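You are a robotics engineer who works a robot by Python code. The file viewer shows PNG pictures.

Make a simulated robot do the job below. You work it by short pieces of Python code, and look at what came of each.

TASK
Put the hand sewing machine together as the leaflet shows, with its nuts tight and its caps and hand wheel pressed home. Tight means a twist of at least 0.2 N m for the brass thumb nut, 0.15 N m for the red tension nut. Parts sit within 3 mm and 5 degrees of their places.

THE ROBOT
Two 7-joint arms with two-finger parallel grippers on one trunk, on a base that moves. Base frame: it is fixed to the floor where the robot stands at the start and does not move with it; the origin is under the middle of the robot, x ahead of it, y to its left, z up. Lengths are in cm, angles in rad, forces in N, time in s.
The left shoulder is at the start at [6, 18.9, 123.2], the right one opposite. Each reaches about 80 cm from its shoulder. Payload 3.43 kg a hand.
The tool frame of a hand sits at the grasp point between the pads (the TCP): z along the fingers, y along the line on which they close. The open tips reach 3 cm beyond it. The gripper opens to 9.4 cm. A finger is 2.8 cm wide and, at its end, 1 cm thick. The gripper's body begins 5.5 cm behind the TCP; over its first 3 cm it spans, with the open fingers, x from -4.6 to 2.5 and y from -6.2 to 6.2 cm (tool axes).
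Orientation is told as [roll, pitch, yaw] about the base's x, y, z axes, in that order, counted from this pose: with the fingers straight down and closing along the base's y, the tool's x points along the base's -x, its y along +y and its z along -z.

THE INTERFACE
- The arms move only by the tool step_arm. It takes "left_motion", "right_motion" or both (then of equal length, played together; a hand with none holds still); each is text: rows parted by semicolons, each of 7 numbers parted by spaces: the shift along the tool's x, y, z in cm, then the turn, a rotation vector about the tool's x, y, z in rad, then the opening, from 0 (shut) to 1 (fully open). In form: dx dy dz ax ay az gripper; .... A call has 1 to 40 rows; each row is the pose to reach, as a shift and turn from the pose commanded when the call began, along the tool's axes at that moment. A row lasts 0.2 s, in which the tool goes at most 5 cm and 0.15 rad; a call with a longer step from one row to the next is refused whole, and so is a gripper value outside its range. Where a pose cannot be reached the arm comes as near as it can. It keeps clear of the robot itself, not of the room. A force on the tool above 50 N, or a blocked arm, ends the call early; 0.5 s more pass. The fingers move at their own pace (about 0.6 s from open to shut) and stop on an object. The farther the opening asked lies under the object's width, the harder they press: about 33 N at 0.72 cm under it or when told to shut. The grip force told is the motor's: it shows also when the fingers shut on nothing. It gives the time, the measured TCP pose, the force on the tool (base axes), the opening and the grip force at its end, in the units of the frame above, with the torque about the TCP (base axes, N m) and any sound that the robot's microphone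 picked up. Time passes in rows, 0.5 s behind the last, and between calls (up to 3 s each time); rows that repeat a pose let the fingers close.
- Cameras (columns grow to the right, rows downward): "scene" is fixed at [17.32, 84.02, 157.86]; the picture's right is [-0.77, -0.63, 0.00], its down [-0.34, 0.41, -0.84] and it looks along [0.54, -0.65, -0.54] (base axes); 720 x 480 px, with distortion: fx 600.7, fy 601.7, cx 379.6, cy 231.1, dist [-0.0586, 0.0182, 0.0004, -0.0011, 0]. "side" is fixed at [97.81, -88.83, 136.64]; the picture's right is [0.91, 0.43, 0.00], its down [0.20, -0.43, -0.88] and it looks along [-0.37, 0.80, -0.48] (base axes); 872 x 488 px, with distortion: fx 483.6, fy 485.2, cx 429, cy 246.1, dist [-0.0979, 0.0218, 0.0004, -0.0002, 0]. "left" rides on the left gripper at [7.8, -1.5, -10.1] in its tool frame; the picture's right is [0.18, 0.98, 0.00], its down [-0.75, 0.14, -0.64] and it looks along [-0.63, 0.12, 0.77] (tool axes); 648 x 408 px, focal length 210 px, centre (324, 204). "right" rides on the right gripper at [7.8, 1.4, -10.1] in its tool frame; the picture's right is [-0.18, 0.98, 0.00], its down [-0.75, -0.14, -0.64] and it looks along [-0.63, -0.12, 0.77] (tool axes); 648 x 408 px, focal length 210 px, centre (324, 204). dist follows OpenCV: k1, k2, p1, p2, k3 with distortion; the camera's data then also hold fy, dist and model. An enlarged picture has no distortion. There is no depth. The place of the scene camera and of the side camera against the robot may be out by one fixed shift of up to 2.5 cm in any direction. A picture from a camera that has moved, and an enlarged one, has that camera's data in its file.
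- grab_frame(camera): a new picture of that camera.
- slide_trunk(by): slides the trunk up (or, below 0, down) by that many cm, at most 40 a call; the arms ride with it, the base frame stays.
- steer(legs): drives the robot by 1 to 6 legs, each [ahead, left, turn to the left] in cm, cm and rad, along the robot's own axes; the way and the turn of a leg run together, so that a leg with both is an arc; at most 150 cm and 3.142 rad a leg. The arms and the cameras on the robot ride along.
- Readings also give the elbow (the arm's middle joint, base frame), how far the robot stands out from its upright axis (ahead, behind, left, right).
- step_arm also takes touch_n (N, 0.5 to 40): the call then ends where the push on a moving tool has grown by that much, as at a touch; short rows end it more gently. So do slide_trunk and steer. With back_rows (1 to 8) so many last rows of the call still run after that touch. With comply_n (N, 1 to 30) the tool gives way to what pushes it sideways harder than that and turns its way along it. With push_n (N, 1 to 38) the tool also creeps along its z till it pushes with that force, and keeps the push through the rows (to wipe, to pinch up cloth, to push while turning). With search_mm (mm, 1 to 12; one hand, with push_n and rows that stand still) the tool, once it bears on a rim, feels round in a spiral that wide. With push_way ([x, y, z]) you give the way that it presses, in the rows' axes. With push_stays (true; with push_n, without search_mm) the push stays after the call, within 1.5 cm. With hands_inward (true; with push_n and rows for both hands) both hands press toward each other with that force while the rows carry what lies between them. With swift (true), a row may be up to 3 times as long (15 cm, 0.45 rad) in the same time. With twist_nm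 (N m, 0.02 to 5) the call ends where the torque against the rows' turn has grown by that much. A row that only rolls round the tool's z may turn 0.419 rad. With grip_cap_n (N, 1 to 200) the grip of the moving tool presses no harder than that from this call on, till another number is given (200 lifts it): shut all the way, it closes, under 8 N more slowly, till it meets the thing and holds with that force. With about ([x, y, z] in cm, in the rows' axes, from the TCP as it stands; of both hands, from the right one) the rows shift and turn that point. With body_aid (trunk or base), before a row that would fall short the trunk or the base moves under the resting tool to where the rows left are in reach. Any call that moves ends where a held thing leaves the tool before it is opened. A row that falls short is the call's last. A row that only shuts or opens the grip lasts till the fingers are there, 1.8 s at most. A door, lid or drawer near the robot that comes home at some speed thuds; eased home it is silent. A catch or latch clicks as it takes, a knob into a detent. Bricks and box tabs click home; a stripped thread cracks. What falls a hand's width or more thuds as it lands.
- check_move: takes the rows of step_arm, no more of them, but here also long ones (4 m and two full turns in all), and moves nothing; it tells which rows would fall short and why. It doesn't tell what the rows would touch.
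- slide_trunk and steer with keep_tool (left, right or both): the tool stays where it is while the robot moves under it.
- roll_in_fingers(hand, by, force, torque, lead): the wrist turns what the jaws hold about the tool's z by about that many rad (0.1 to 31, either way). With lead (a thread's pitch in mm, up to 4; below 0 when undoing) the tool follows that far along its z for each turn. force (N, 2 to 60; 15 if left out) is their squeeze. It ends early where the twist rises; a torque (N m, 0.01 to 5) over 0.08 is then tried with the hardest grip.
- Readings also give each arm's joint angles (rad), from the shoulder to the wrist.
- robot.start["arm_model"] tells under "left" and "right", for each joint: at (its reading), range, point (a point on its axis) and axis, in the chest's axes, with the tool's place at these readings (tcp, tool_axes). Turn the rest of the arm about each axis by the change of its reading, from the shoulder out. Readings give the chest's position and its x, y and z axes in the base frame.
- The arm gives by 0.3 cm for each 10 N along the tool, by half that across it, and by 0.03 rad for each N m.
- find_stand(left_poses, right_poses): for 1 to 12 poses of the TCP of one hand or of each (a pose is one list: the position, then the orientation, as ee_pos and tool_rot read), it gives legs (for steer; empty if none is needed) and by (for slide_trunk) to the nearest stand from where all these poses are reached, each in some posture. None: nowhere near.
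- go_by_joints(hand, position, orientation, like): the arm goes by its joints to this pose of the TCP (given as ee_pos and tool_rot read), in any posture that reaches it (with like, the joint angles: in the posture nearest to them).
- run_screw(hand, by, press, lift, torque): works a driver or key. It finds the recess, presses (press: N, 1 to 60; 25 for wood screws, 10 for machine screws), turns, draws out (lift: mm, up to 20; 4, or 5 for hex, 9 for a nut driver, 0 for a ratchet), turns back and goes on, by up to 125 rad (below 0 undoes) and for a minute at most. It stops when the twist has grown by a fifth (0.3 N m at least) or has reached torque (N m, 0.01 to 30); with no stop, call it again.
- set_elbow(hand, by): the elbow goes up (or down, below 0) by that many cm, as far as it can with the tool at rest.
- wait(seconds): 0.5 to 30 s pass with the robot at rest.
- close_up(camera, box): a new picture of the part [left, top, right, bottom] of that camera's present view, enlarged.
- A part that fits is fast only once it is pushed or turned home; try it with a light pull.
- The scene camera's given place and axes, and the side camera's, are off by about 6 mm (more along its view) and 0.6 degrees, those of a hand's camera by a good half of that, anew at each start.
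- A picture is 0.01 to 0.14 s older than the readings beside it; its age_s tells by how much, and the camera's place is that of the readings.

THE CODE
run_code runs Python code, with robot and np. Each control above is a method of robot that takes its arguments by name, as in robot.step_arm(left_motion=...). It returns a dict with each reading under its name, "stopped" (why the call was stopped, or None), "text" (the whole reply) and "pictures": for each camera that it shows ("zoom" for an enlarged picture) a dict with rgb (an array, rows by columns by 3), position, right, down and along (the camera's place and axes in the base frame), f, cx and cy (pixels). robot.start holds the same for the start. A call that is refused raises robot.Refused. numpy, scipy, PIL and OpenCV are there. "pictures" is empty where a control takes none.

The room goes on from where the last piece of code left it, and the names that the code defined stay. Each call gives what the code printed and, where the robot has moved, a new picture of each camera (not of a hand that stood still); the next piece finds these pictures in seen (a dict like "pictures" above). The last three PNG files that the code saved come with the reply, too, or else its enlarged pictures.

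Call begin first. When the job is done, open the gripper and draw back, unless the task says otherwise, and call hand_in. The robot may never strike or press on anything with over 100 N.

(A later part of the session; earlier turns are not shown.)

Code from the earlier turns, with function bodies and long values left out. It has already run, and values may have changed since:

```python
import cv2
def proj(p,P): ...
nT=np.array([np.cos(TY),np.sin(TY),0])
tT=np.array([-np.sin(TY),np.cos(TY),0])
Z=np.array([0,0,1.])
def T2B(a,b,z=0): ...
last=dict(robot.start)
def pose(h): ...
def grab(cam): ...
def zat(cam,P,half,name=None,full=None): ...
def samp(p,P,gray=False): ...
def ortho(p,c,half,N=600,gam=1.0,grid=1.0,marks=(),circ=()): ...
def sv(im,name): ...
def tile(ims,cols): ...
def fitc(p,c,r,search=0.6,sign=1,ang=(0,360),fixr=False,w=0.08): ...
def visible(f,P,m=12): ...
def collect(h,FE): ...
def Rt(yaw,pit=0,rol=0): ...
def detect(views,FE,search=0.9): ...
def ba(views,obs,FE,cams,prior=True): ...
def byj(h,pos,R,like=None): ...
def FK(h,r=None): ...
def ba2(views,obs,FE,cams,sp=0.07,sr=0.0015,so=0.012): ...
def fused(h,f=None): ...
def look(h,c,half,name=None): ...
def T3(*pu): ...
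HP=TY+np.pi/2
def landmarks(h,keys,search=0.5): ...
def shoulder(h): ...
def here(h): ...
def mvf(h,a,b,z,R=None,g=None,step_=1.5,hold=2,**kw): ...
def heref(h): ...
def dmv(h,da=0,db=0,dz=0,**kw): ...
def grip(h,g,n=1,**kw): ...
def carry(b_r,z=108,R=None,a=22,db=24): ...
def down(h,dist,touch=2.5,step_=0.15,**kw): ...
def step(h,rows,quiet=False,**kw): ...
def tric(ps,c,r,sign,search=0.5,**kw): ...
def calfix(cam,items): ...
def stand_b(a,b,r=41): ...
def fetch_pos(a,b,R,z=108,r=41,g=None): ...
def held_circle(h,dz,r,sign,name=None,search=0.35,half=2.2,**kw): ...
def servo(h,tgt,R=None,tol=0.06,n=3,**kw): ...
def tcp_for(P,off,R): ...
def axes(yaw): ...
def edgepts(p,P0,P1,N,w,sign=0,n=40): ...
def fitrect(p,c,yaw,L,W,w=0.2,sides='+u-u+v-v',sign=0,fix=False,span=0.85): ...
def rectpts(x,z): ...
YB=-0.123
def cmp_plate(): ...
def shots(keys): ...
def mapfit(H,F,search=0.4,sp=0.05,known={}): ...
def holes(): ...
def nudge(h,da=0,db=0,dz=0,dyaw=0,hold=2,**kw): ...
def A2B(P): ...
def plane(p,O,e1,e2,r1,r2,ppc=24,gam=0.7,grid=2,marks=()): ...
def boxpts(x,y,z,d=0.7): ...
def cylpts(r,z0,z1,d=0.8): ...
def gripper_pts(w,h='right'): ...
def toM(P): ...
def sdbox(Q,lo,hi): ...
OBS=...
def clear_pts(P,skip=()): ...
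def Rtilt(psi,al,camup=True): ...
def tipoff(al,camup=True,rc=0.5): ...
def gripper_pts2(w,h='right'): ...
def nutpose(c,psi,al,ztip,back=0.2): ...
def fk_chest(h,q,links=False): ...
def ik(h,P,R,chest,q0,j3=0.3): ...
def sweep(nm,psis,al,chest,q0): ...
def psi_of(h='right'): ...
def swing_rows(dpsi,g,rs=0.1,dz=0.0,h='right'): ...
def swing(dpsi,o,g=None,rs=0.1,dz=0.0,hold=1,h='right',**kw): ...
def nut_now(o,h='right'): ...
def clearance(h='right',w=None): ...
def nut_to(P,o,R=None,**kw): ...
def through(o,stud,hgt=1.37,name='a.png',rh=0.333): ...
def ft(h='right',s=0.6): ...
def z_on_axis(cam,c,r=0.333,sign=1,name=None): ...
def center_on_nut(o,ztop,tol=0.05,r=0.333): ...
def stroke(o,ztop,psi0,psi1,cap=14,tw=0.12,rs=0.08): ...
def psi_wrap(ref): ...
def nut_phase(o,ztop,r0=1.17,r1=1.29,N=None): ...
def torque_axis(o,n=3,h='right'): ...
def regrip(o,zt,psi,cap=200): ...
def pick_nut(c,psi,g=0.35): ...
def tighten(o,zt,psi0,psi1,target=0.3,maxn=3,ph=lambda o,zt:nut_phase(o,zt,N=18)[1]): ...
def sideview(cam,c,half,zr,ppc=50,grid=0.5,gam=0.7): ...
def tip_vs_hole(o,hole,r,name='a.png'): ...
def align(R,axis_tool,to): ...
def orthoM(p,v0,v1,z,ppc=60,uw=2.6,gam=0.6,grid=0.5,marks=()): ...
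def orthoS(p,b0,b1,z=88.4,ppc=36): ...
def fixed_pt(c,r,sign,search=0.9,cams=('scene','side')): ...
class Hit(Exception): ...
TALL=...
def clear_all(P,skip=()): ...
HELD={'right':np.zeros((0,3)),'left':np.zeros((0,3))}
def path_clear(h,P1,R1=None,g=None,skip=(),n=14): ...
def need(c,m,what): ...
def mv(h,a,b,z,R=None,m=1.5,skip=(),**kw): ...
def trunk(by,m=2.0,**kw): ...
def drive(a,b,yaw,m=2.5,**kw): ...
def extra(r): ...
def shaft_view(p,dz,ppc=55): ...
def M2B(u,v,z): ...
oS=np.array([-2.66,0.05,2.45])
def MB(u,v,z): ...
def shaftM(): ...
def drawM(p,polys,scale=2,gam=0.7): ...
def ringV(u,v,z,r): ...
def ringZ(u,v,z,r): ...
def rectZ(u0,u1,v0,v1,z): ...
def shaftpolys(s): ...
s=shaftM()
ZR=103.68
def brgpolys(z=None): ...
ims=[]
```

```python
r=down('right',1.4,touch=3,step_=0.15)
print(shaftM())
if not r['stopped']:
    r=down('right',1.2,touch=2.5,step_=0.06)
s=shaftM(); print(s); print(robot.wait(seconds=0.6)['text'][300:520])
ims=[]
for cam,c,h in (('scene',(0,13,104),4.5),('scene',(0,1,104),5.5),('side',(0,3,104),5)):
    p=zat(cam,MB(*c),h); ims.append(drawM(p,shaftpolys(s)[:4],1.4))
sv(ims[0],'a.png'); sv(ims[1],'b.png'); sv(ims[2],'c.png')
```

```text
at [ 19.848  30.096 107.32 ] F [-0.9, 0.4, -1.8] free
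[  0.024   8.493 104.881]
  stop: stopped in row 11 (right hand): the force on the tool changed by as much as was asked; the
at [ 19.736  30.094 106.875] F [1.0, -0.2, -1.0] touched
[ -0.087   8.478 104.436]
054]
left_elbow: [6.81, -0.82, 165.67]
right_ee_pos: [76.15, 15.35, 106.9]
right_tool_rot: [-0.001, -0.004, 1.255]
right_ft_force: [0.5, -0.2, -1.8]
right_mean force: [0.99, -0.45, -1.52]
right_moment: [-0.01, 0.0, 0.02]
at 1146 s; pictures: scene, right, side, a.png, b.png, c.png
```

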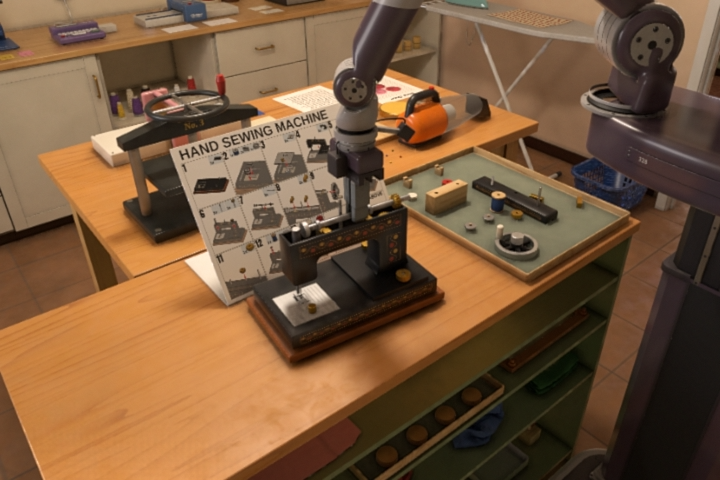

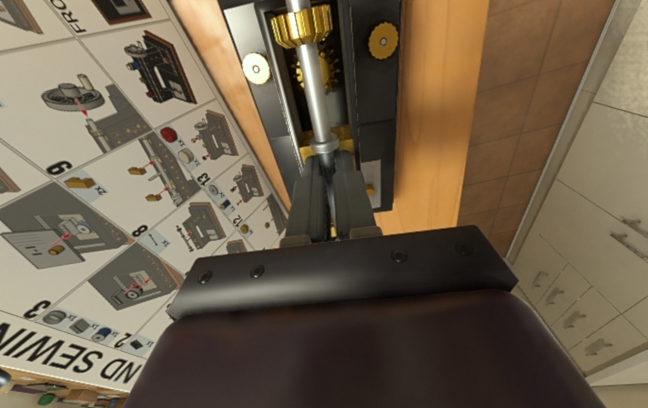

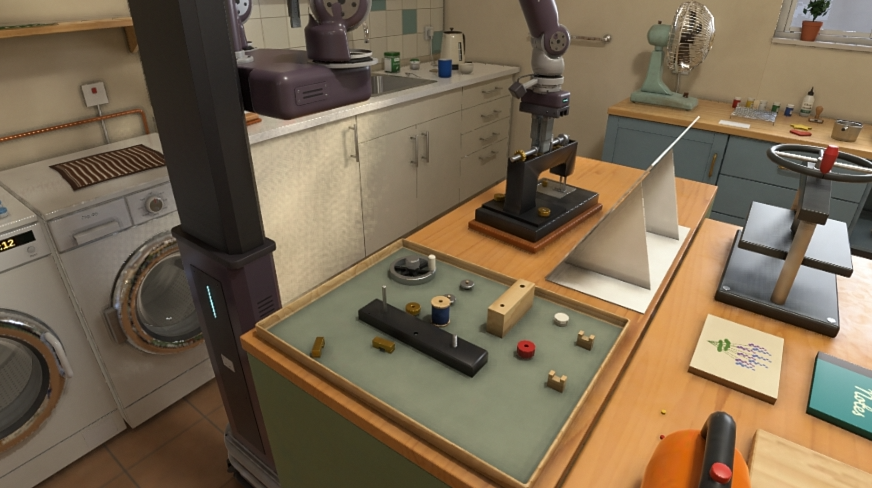

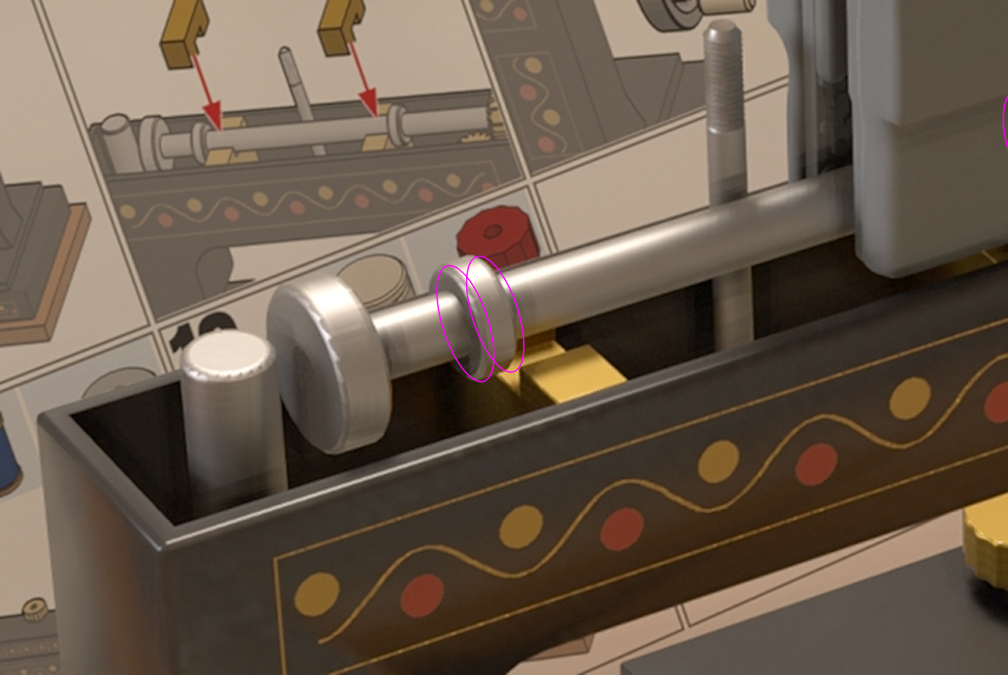

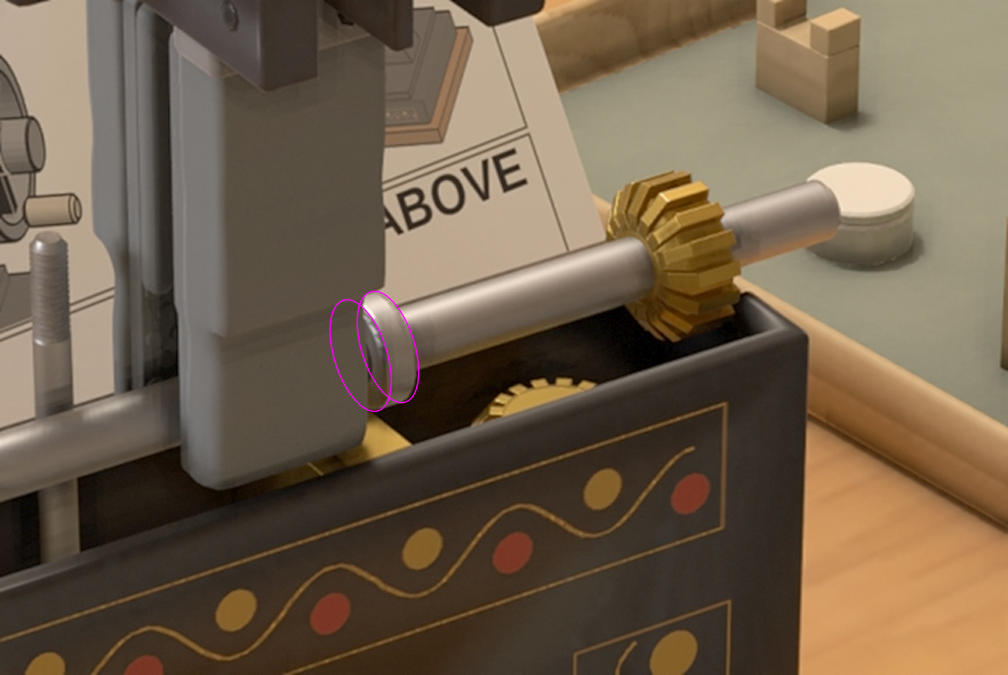

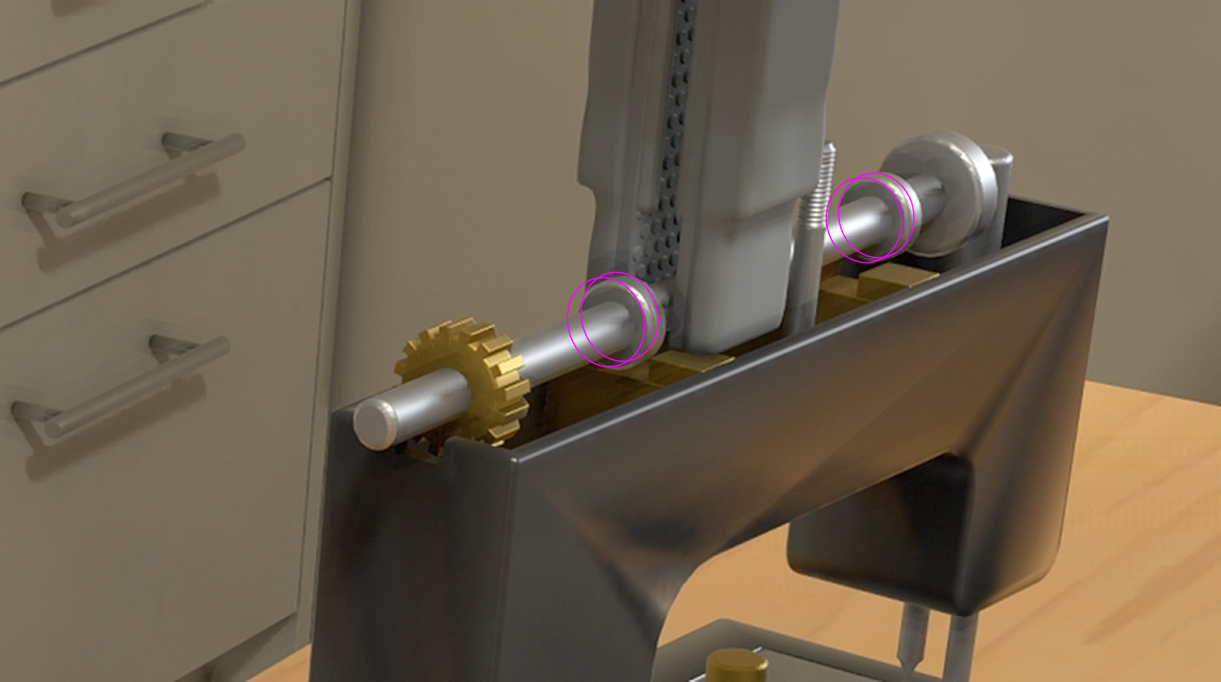

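```python
r=grip('right',1.45/9.4,n=3)
HELD['right']=np.zeros((0,3))
p=zat('side',MB(0,3,104),5,'c.png')
r=dmv('right',dz=6,step_=1.0,touch_n=4)
print(here('right'), r['right_ft_force'])
s=np.array([0,8.465,103.68])
ims=[]
for cam,c,h in (('scene',(0,8,104),10),('side',(0,3,104),5)):
    p=zat(cam,MB(*c),h); ims.append(drawM(p,shaftpolys(s)[:4],1.7))
sv(ims[0],'a.png'); sv(ims[1],'b.png')
```

```text
right pos [76.12, 15.49, 106.86] rpy [-0.001, -0.003, 1.255] F [0.2, -0.5, 0.4] M [0.03, -0.01, -0.01] w 1.42 gf 0.0 stop: None
[ 19.668  30.317 112.86 ] [0.0, -0.6, -0.2]
at 1149 s; pictures: scene, right, side, c.png, a.png, b.png
```

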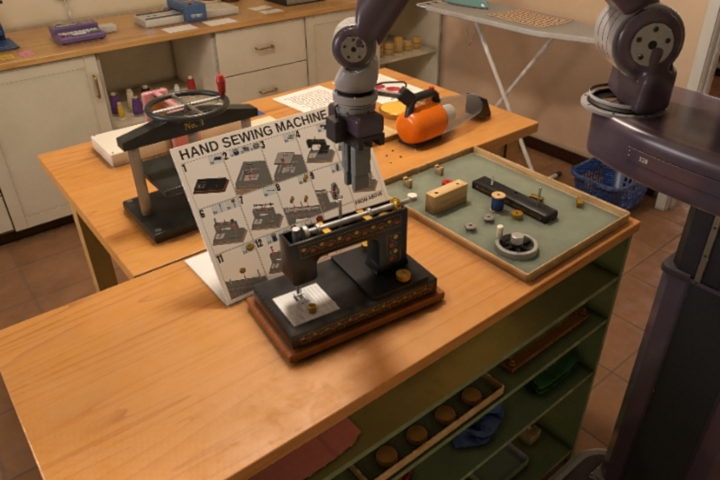

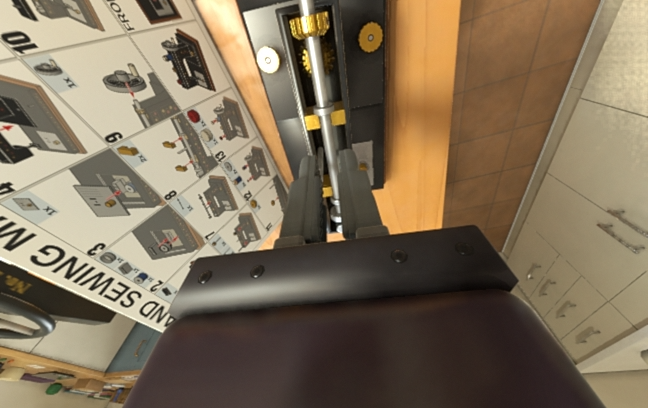

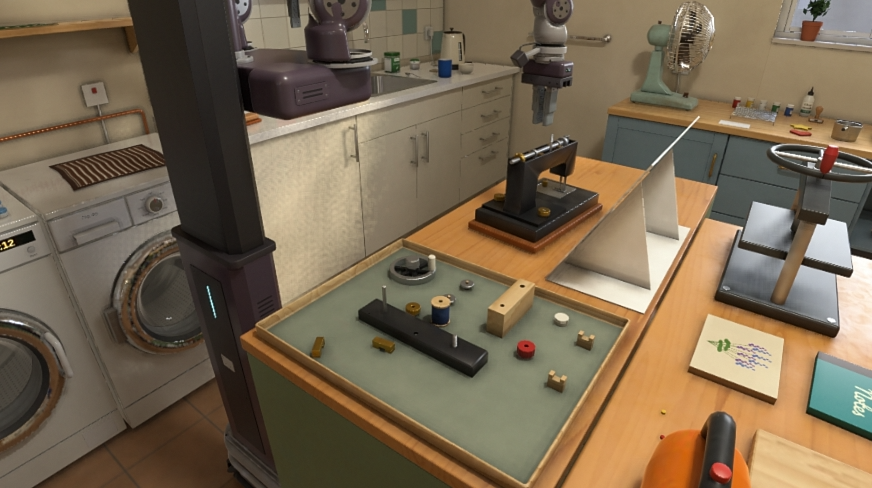

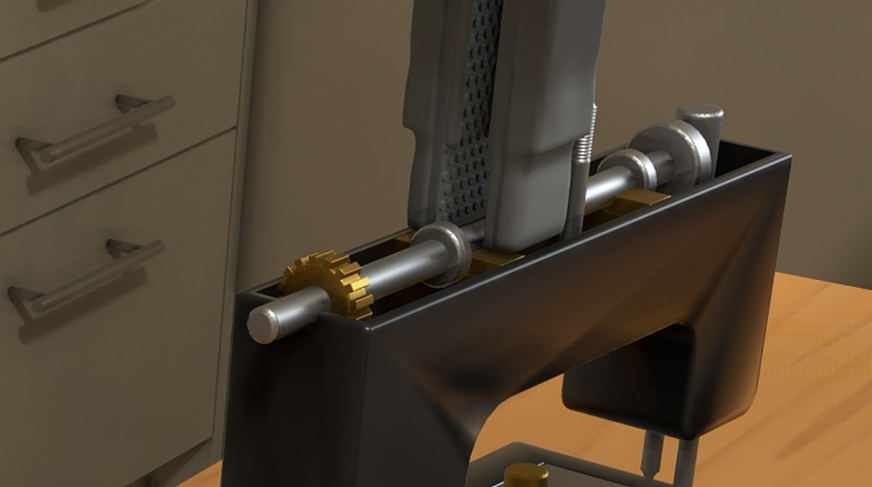

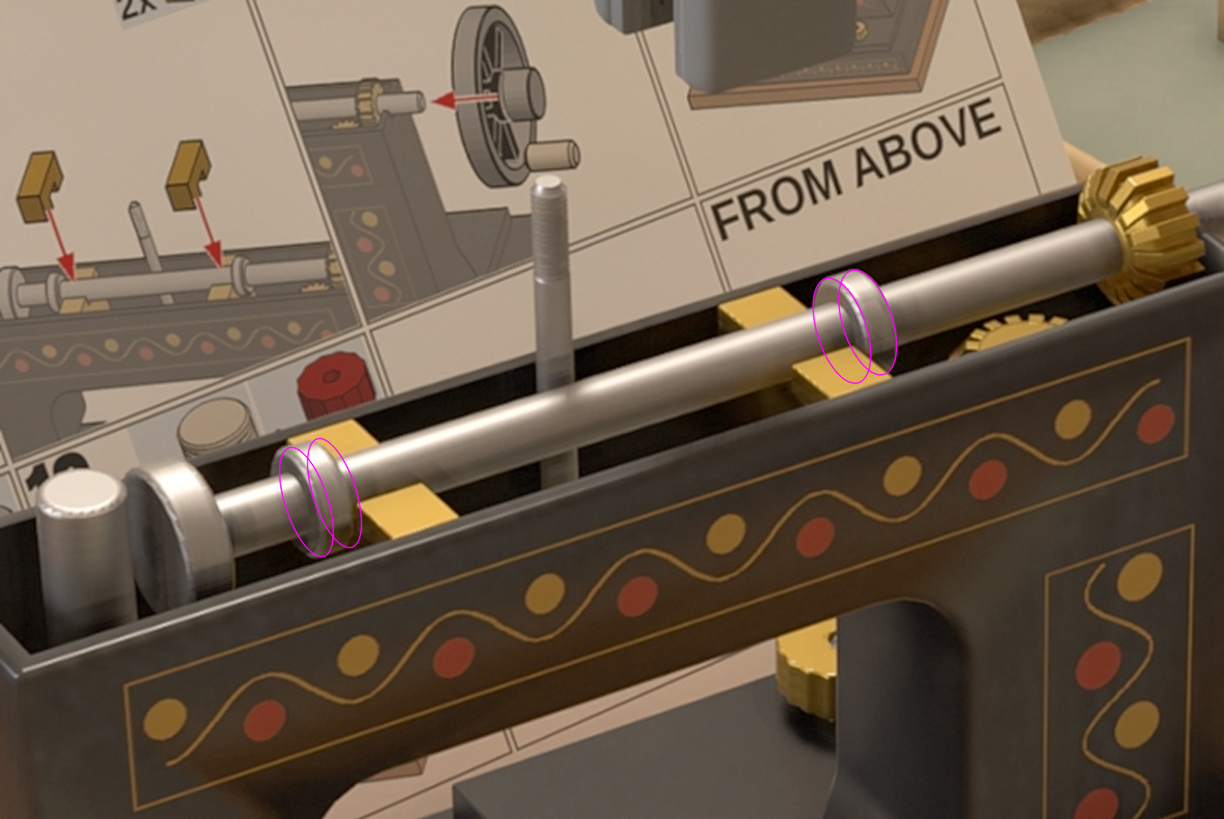

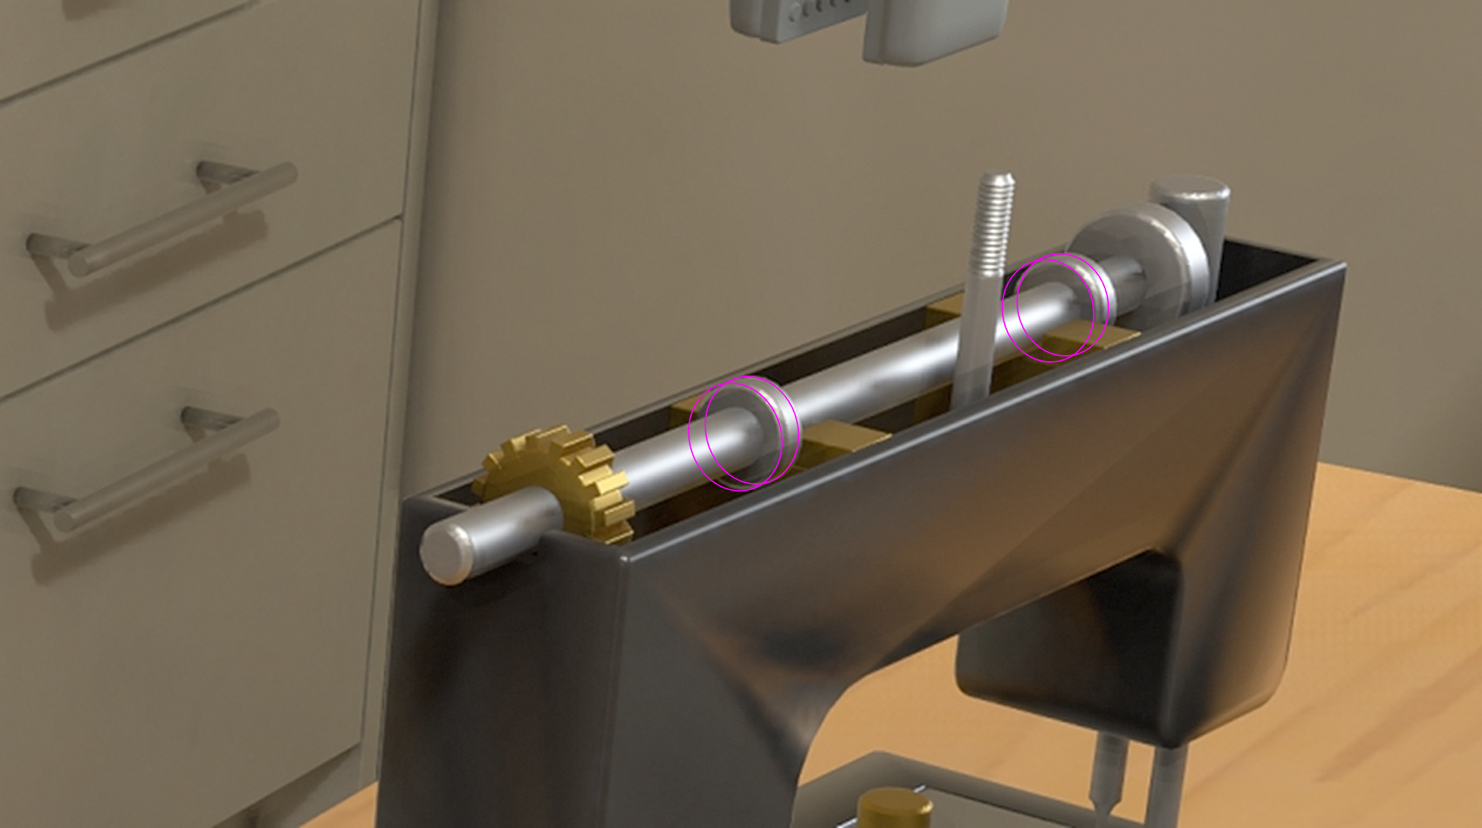

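```python
OBS['arm']=((-2.5,-3.6,99.0),(2.5,19.4,103.9))
OBS['pillar']=((-2.5,-3.6,90.8),(2.5,2.9,103.9))
OBS['head']=((-2.5,13.5,95),(2.5,19.4,103.9))
OBS['shaft']=((-1.35,-2.8,103),(1.35,16.5,105.05))
OBS['shaftend']=((-0.5,-5.4,103.1),(0.5,-2.8,104.2))
t=here('right'); mv('right',t[0],t[1],115,hold=0)
mv('right',20,26,115,Rt(YB+np.pi/2-0.6),g=0.6,hold=0)
drive(-26,-64,HP)
print(here('right'),shoulder('right'))
trunk(-9)
print(here('right'))
mv('right',19,-29,101,Rt(0.6),g=0.6)
print(last['right_joint angles'])
p=look('right',(18,-28.5,87),7,'a.png')
sv(ortho(p,(18,-28.5,87.4),7,800,0.7,1),'b.png')
```

```text
robot at [-26.338 -64.591] 1.357 None
[ 20.343 -30.949 114.91 ] [ -7.372 -58.908 134.86 ]
chest 125.79 None
[ 20.231 -31.104 105.88 ]
[0.705, 0.583, 0.475, 1.609, 0.002, 0.471, 0.248]
at 1158 s; pictures: scene, right, left, side, a.png, b.png
```

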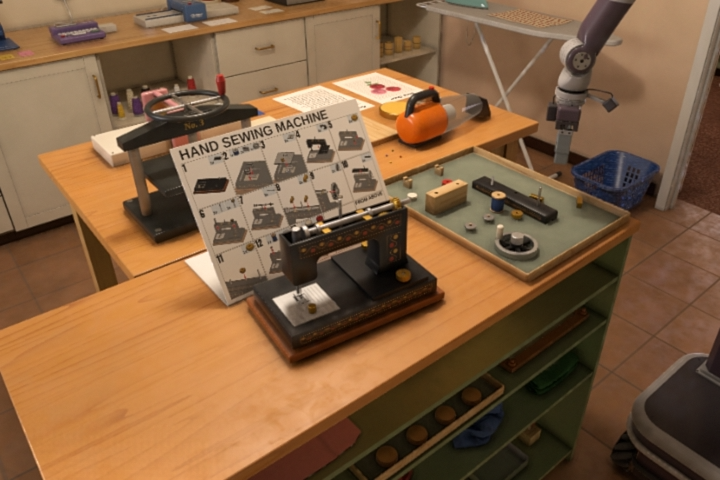

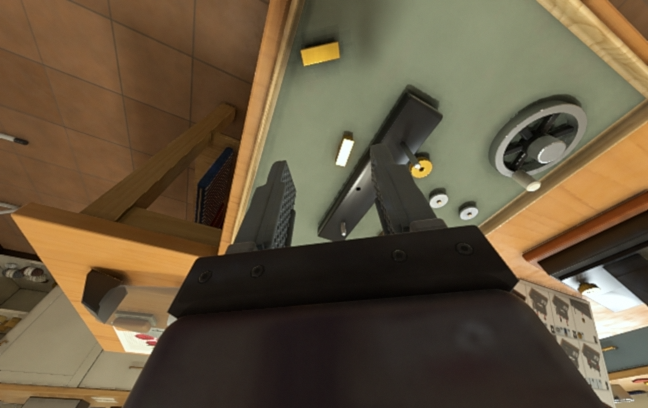

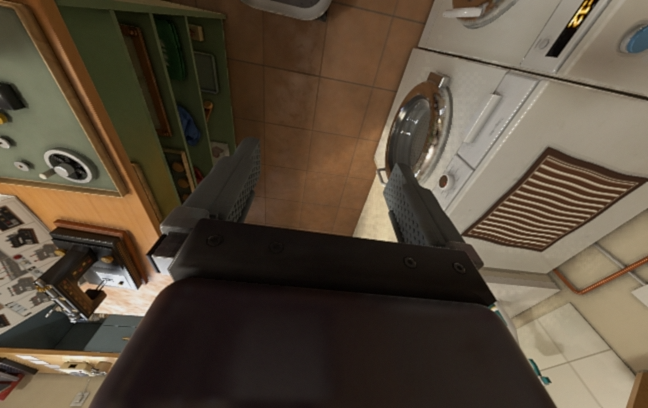

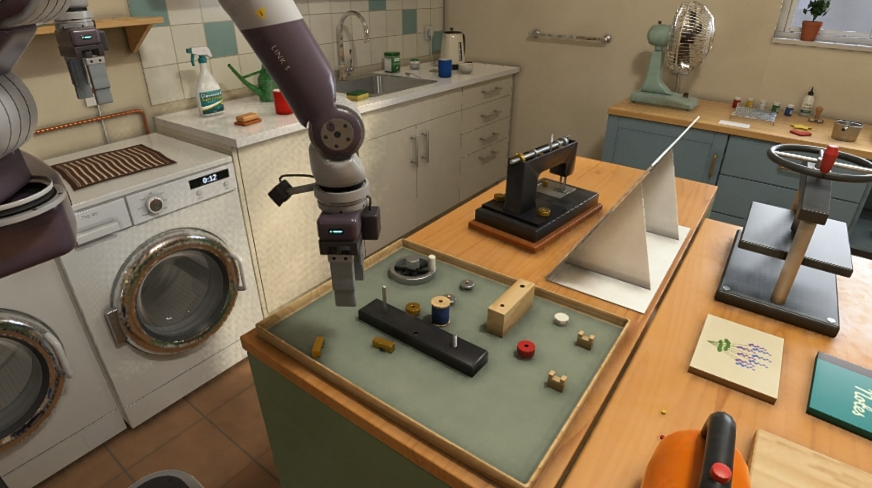

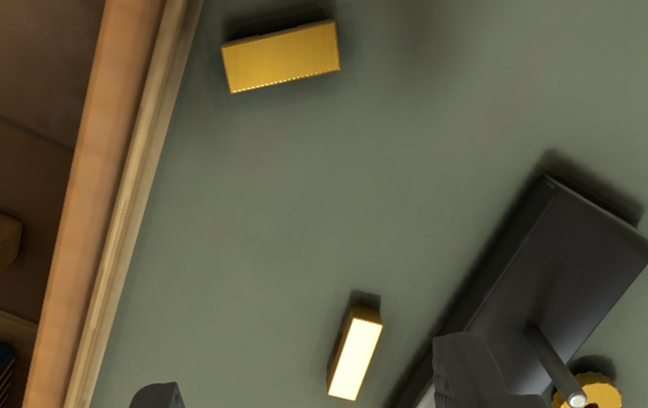

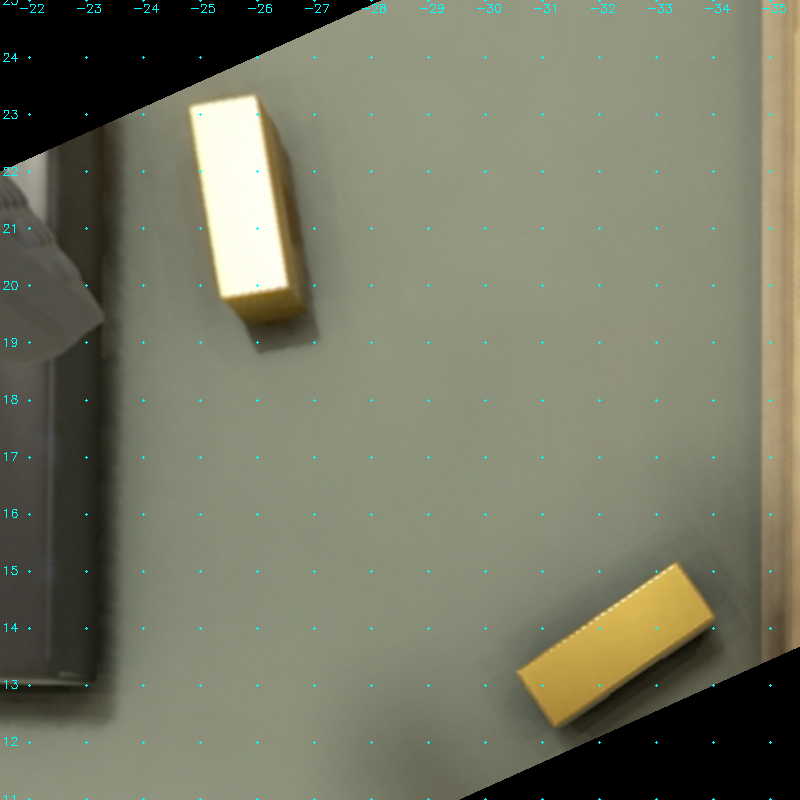

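```python
pr=p
ps1=zat('side',T2B(21.5,-25.7,87),3,'a.png')
ps2=zat('side',T2B(13.7,-32.3,87),3,'b.png')
for z in (87.2,87.4,87.6,87.8):
    print(z,fitrect(pr,(21.55,-25.68,z),0.16,3.4,1.2,0.25), fitrect(pr,(13.7,-32.3,z),-0.98,3.4,1.2,0.25))
```

```text
87.2 [ 21.64  -25.616   0.162   3.466   1.224   0.004] [ 13.698 -32.299  -0.968   3.443   1.273   0.008]
87.4 [ 21.557 -25.676   0.163   3.437   1.214   0.   ] [ 13.682 -32.303  -0.967   3.413   1.262   0.008]
87.6 [ 21.473 -25.736   0.163   3.407   1.203   0.   ] [ 13.666 -32.307  -0.968   3.384   1.251   0.008]
87.8 [ 21.39  -25.797   0.162   3.378   1.193   0.   ] [ 13.65  -32.311  -0.967   3.355   1.24    0.008]
at 1158 s; pictures: a.png, b.png
```

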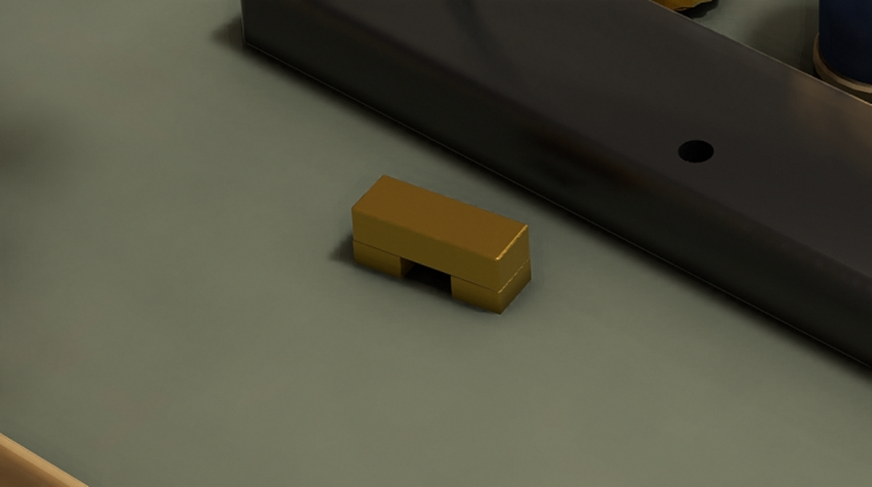

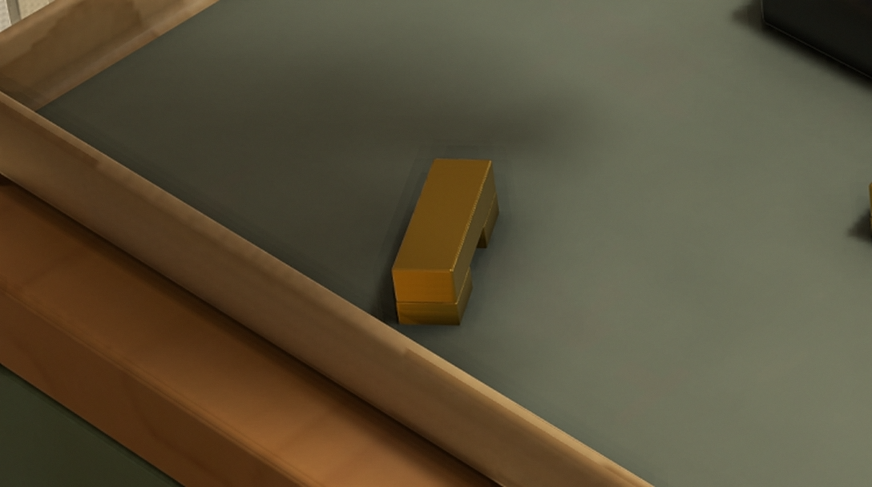

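```python
print(fitrect(ps1,(21.45,-25.75,87.65),0.163,3.4,1.2,0.12), fitrect(ps1,(21.45,-25.75,87.75),0.163,3.4,1.2,0.12))
TALL['cover']=((13.1,-23.0,86),(36.3,-18.3,88.4)); TALL['tstud']=((31.2,-21.2,86),(32,-20.4,90.5)); TALL['wallR']=((5,-35.7,86),(50,-34.85,88.6))
Rc=Rt(0.163+np.pi/2)
mv('right',21.45,-25.75,95,Rc,g=0.55,hold=2,m=0.9)
p=look('right',(21.45,-25.75,87.65),3.5,'a.png')
for z in (87.55,87.65,87.75): print(z,fitrect(p,(21.45,-25.75,z),0.163,3.4,1.2,0.25))
print(heref('right'))
sv(ortho(p,(21.45,-25.75,87.65),3.5,600,0.7,0.5),'b.png')
```

```text
[ 21.563 -25.792   0.158   3.338   1.2     0.005] [ 21.481 -25.907   0.16    3.667   1.194   0.005]
87.55 [ 21.469 -25.687   0.167   3.402   1.209   0.004]
87.65 [ 21.471 -25.731   0.167   3.382   1.202   0.004]
87.75 [ 21.473 -25.776   0.167   3.363   1.195   0.004]
[ 21.437 -25.565  95.106]
at 1160 s; pictures: scene, right, side, a.png, b.png
```

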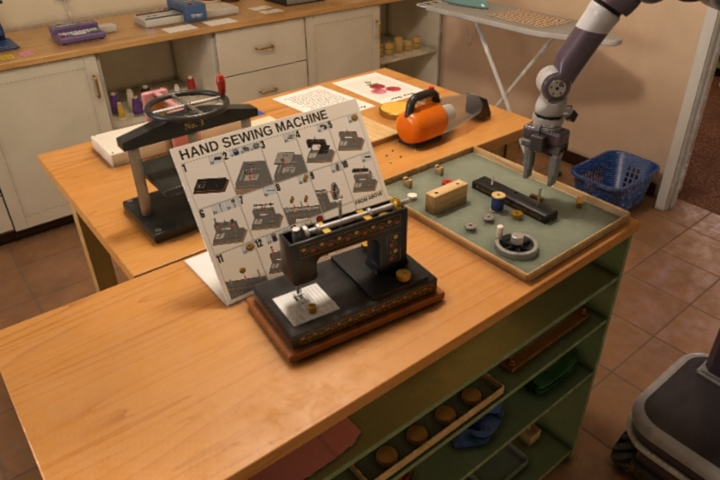

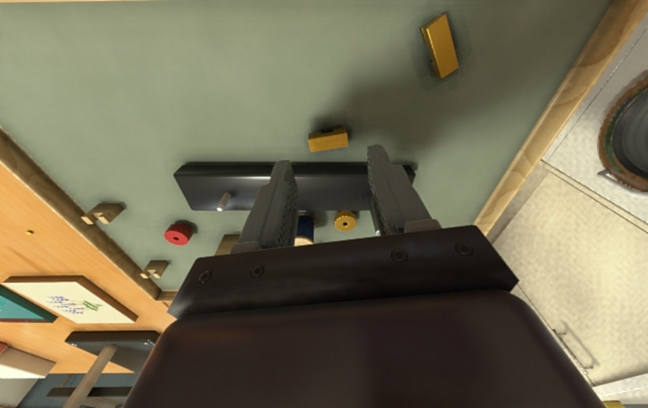

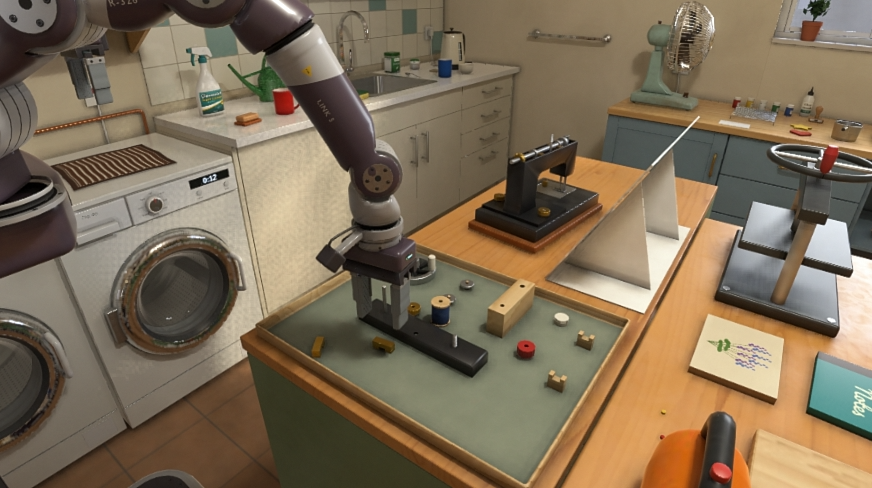

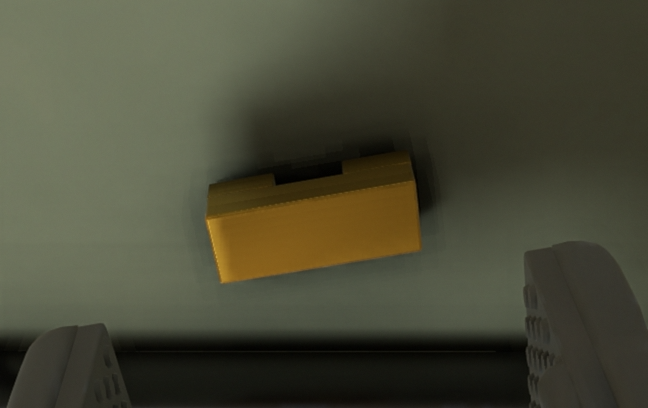

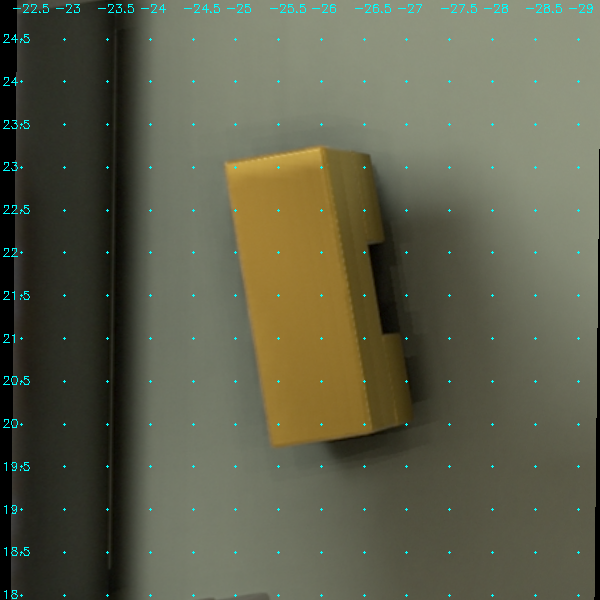

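```python
Rc=Rt(0.165+np.pi/2)
tg=tcp_for((21.47,-25.72,86.35),(0,0.05,3.3),Rc)
mv('right',tg[0],tg[1],91.5,Rc,g=0.5,m=0.6)
servo('right',(tg[0],tg[1],91.3),Rc)
down('right',heref('right')[2]-tg[2],touch=3,step_=0.2)
r=grip('right',0,n=2,grip_cap_n=12)
r=grip('right',0,n=2,grip_cap_n=200)
zg=heref('right')[2]; print(zg)
dmv('right',dz=5,step_=1.0,hold=2)
def held_cap(name=None,dzs=None):
    t=heref('right'); pf,R,_=fused('right'); yaw=np.arctan2(R[:,1]@tT,R[:,1]@nT); yaw=(yaw+np.pi/2)%np.pi-np.pi/2
    z=t[2]-(zg-87.62)
    p=look('right',(t[0],t[1],z),2.8); f=fitrect(p,(t[0],t[1],z),yaw,3.39,1.2,0.2,sides='+v-v',span=0.7)
    off=p['pose'][1].T@(T2B(f[0],f[1],z)-p['pose'][0]); print('fit',f,'yaw of hand',yaw,'off',off)
    if name: sv(ortho(p,(t[0],t[1],z),2.8,600,0.7,0.5,marks=[t]),name)
    return off,f[2]-yaw
oC,dyC=held_cap('b.png')
zat('side',pose('right')[0]-Z*2,3,'a.png')
```

```text
servo [ 21.53  -25.699  91.375] err [0.011 0.013 0.075]
at [ 21.58  -25.745  89.539] F [-0.8, 0.0, 0.1] free
right pos [66.8, -39.68, 89.61] rpy [-0.003, 0.001, 1.536] F [-0.5, -0.6, 1.6] M [0.0, 0.06, -0.01] w 3.37 gf 10.0 stop: None
right pos [66.84, -39.66, 89.61] rpy [-0.001, 0.001, 1.536] F [0.1, -0.7, 0.4] M [-0.04, 0.03, -0.01] w 3.33 gf 32.6 stop: None
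89.65566837208374
fit [ 21.5   -25.721   0.172   3.39    1.168   0.003] yaw of hand 0.16420467320527 off [-0.025  0.002  2.036]
at 1169 s; pictures: scene, right, side, b.png, a.png
```

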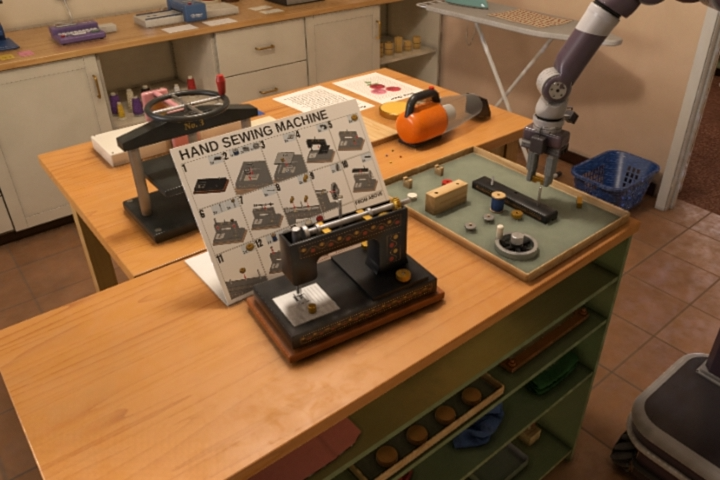

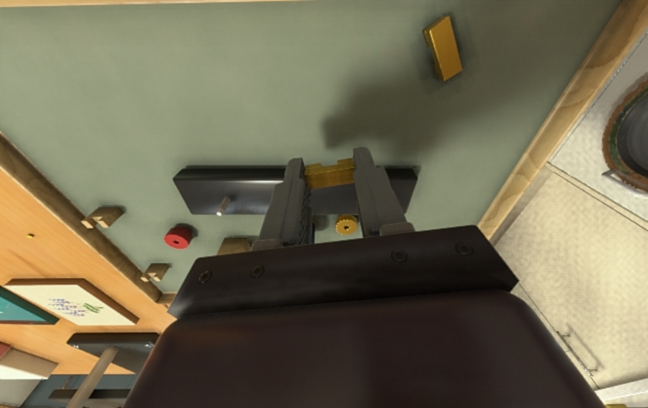

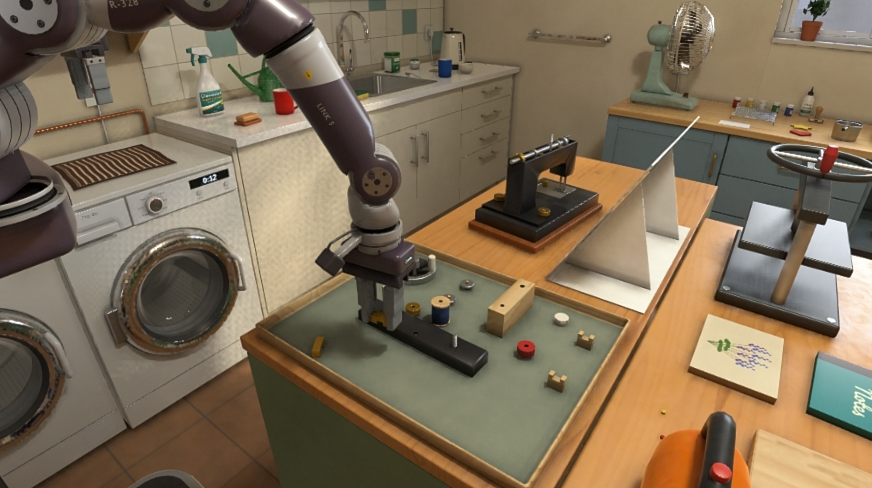

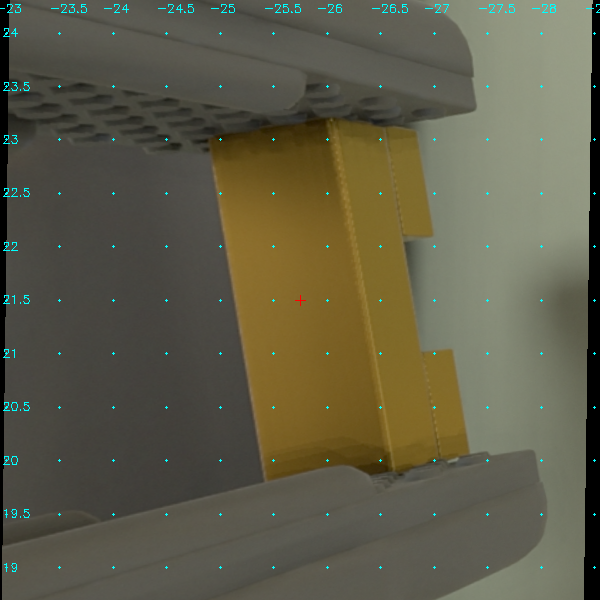

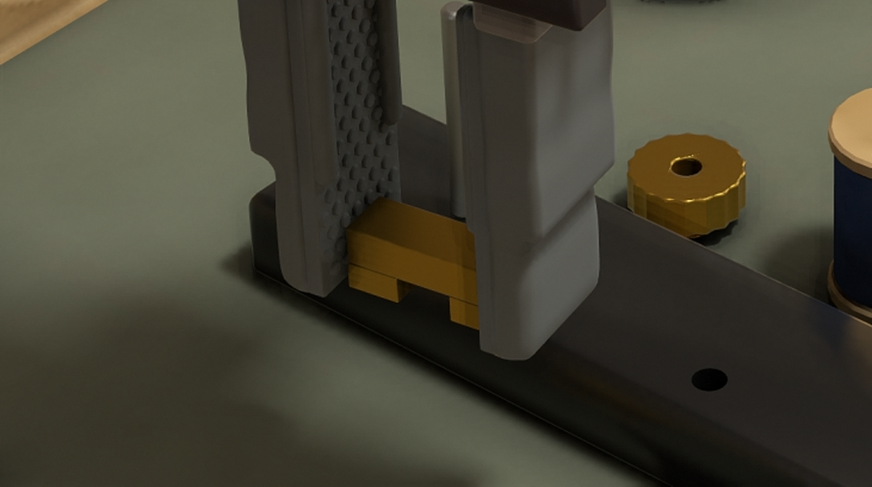

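```python
oC=np.array([-0.02,0.03,3.305])
def boxpts(x,y,z): return np.array([[a,b,c] for a in x for b in y for c in z],float)
HELD['right']=boxpts((-0.6,0.6),(-1.7,0,1.7),(2,3.3))
def to_machine(b_r,R,chest=135,z=115,a=20):
    t=here('right'); dz=chest-last['chest position'][2]
    mv('right',t[0],t[1],z-dz,hold=0,m=0.3)
    if abs(dz)>0.5: trunk(dz)
    s=shoulder('right'); mv('right',a,s[1]+30,z,R,hold=0)
    drive(-26,b_r,HP)
RM=Rt(YB+np.pi/2)
to_machine(-3,RM)
tg=tcp_for(M2B(0,12.49,108.5),oC,RM)
mv('right',*tg,RM,hold=2,m=0.8)
def heldM(o):
    pf,R,_=fused('right'); return toM(pf+R@np.array(o))
print(heldM(oC), last['right_joint angles'])
tg=tcp_for(M2B(0,12.49,105.6),oC,RM)
mv('right',*tg,RM,hold=2,m=0.2,step_=1.0,touch_n=3)
servo('right',tg,RM)
c=heldM(oC); print(c)
def cappolys(c,col=(255,0,255)): return [(rectZ(c[0]-1.7,c[0]+1.7,c[1]-0.6,c[1]+0.6,c[2]+dz),col) for dz in (0,1.27)]
ims=[]
for cam,cc,h in (('scene',(0,12.5,105),3.5),('side',(0,12.5,105),3.5)):
    p=zat(cam,MB(*cc),h); ims.append(drawM(p,cappolys(c)+brgpolys()[:4],1.4))
p=look('right',M2B(0,12.5,104.5),3); ims.append(drawM(p,cappolys(c)+brgpolys()[:4],1.6))
sv(ims[0],'a.png'); sv(ims[1],'b.png'); sv(ims[2],'c.png')
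```

```text
Traceback (most recent call last):
  File "code108", line 21, in mv
    kw.setdefault('quiet',True); need(path_clear(h,T2B(a,b,z),R,kw.get('g'),skip),m,'move'); return goto(h,T2B(a,b,z),R,**kw)
                                      ~~~~~~~~~~^^^^^^^^^^^^^^^^^^^^^^^^^^^^^^^^^
  File "code108", line 15, in path_clear
    w=max(last[h+'_gripper_width'],0 if g is None else g*9.4); B,Fg=gripper_pts2(w,h); A=np.vstack([B[::2],Fg[::3],HELD[h]])
                                                                    ~~~~~~~~~~~~^^^^^
  File "code67", line 3, in gripper_pts2
    B,Fg=gripper_pts(w,h); rc=0.45
         ~~~~~~~~~~~^^^^^
  File "code66", line 17, in gripper_pts
    fing+=[boxpts((-1.4,1.4),tuple(sorted((q*w/2,q*(w/2+1.05)))),(0.4,3.0),0.4),boxpts((-1.5,1.5),tuple(sorted((q*w/2,q*(w/2+1.6)))),(-5.4,0.4),0.5)]
           ~~~~~~^^^^^^^^^^^^^^^^^^^^^^^^^^^^^^^^^^^^^^^^^^^^^^^^^^^^^^^^^^^^^^
TypeError: boxpts() takes 3 positional arguments but 4 were given
at 1169 s; pictures: none, as the robot has not moved
```

```python
def boxpts(x,y,z,d=0.7):
    g=[np.linspace(a,b,max(2,int((b-a)/d)+1)) for a,b in (x,y,z)]; X=np.stack(np.meshgrid(*g,indexing='ij'),-1)
    m=np.zeros(X.shape[:3],bool); m[[0,-1]]=1; m[:,[0,-1]]=1; m[:,:,[0,-1]]=1; return X[m]
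HELD['right']=boxpts((-0.6,0.6),(-1.7,1.7),(2,3.3))
RM=Rt(YB+np.pi/2)
to_machine(-3,RM)
tg=tcp_for(M2B(0,12.49,108.5),oC,RM)
mv('right',*tg,RM,hold=2,m=0.8)
def heldM(o):
    pf,R,_=fused('right'); return toM(pf+R@np.array(o))
print(heldM(oC), last['right_joint angles'])
tg=tcp_for(M2B(0,12.49,105.6),oC,RM)
mv('right',*tg,RM,hold=2,m=0.2,step_=1.0,touch_n=3)
servo('right',tg,RM)
c=heldM(oC); print(c)
def cappolys(c,col=(255,0,255)): return [(rectZ(c[0]-1.7,c[0]+1.7,c[1]-0.6,c[1]+0.6,c[2]+dz),col) for dz in (0,1.27)]
def capviews(c,v0):
    ims=[]
    for cam,cc,h in (('scene',(0,v0,105),3.5),('side',(0,v0,105),3.5)):
        p=zat(cam,MB(*cc),h); ims.append(drawM(p,cappolys(c)+brgpolys()[:4],1.4))
    p=look('right',M2B(0,v0,104.5),3); ims.append(drawM(p,cappolys(c)+brgpolys()[:4],1.6))
    sv(ims[0],'a.png'); sv(ims[1],'b.png'); sv(ims[2],'c.png')
capviews(c,12.5)
```

```text
chest 134.72 None
robot at [-26.075  -1.8  ] 1.38 None
[ -0.057  12.382 108.389] [0.719, 0.62, 0.414, 1.517, -0.003, 0.585, -0.588]
servo [ 20.621  36.747 108.843] err [ 0.017  0.047 -0.062]
[ -0.009  12.559 105.539]
at 1182 s; pictures: scene, right, left, side, a.png, b.png, c.png
```

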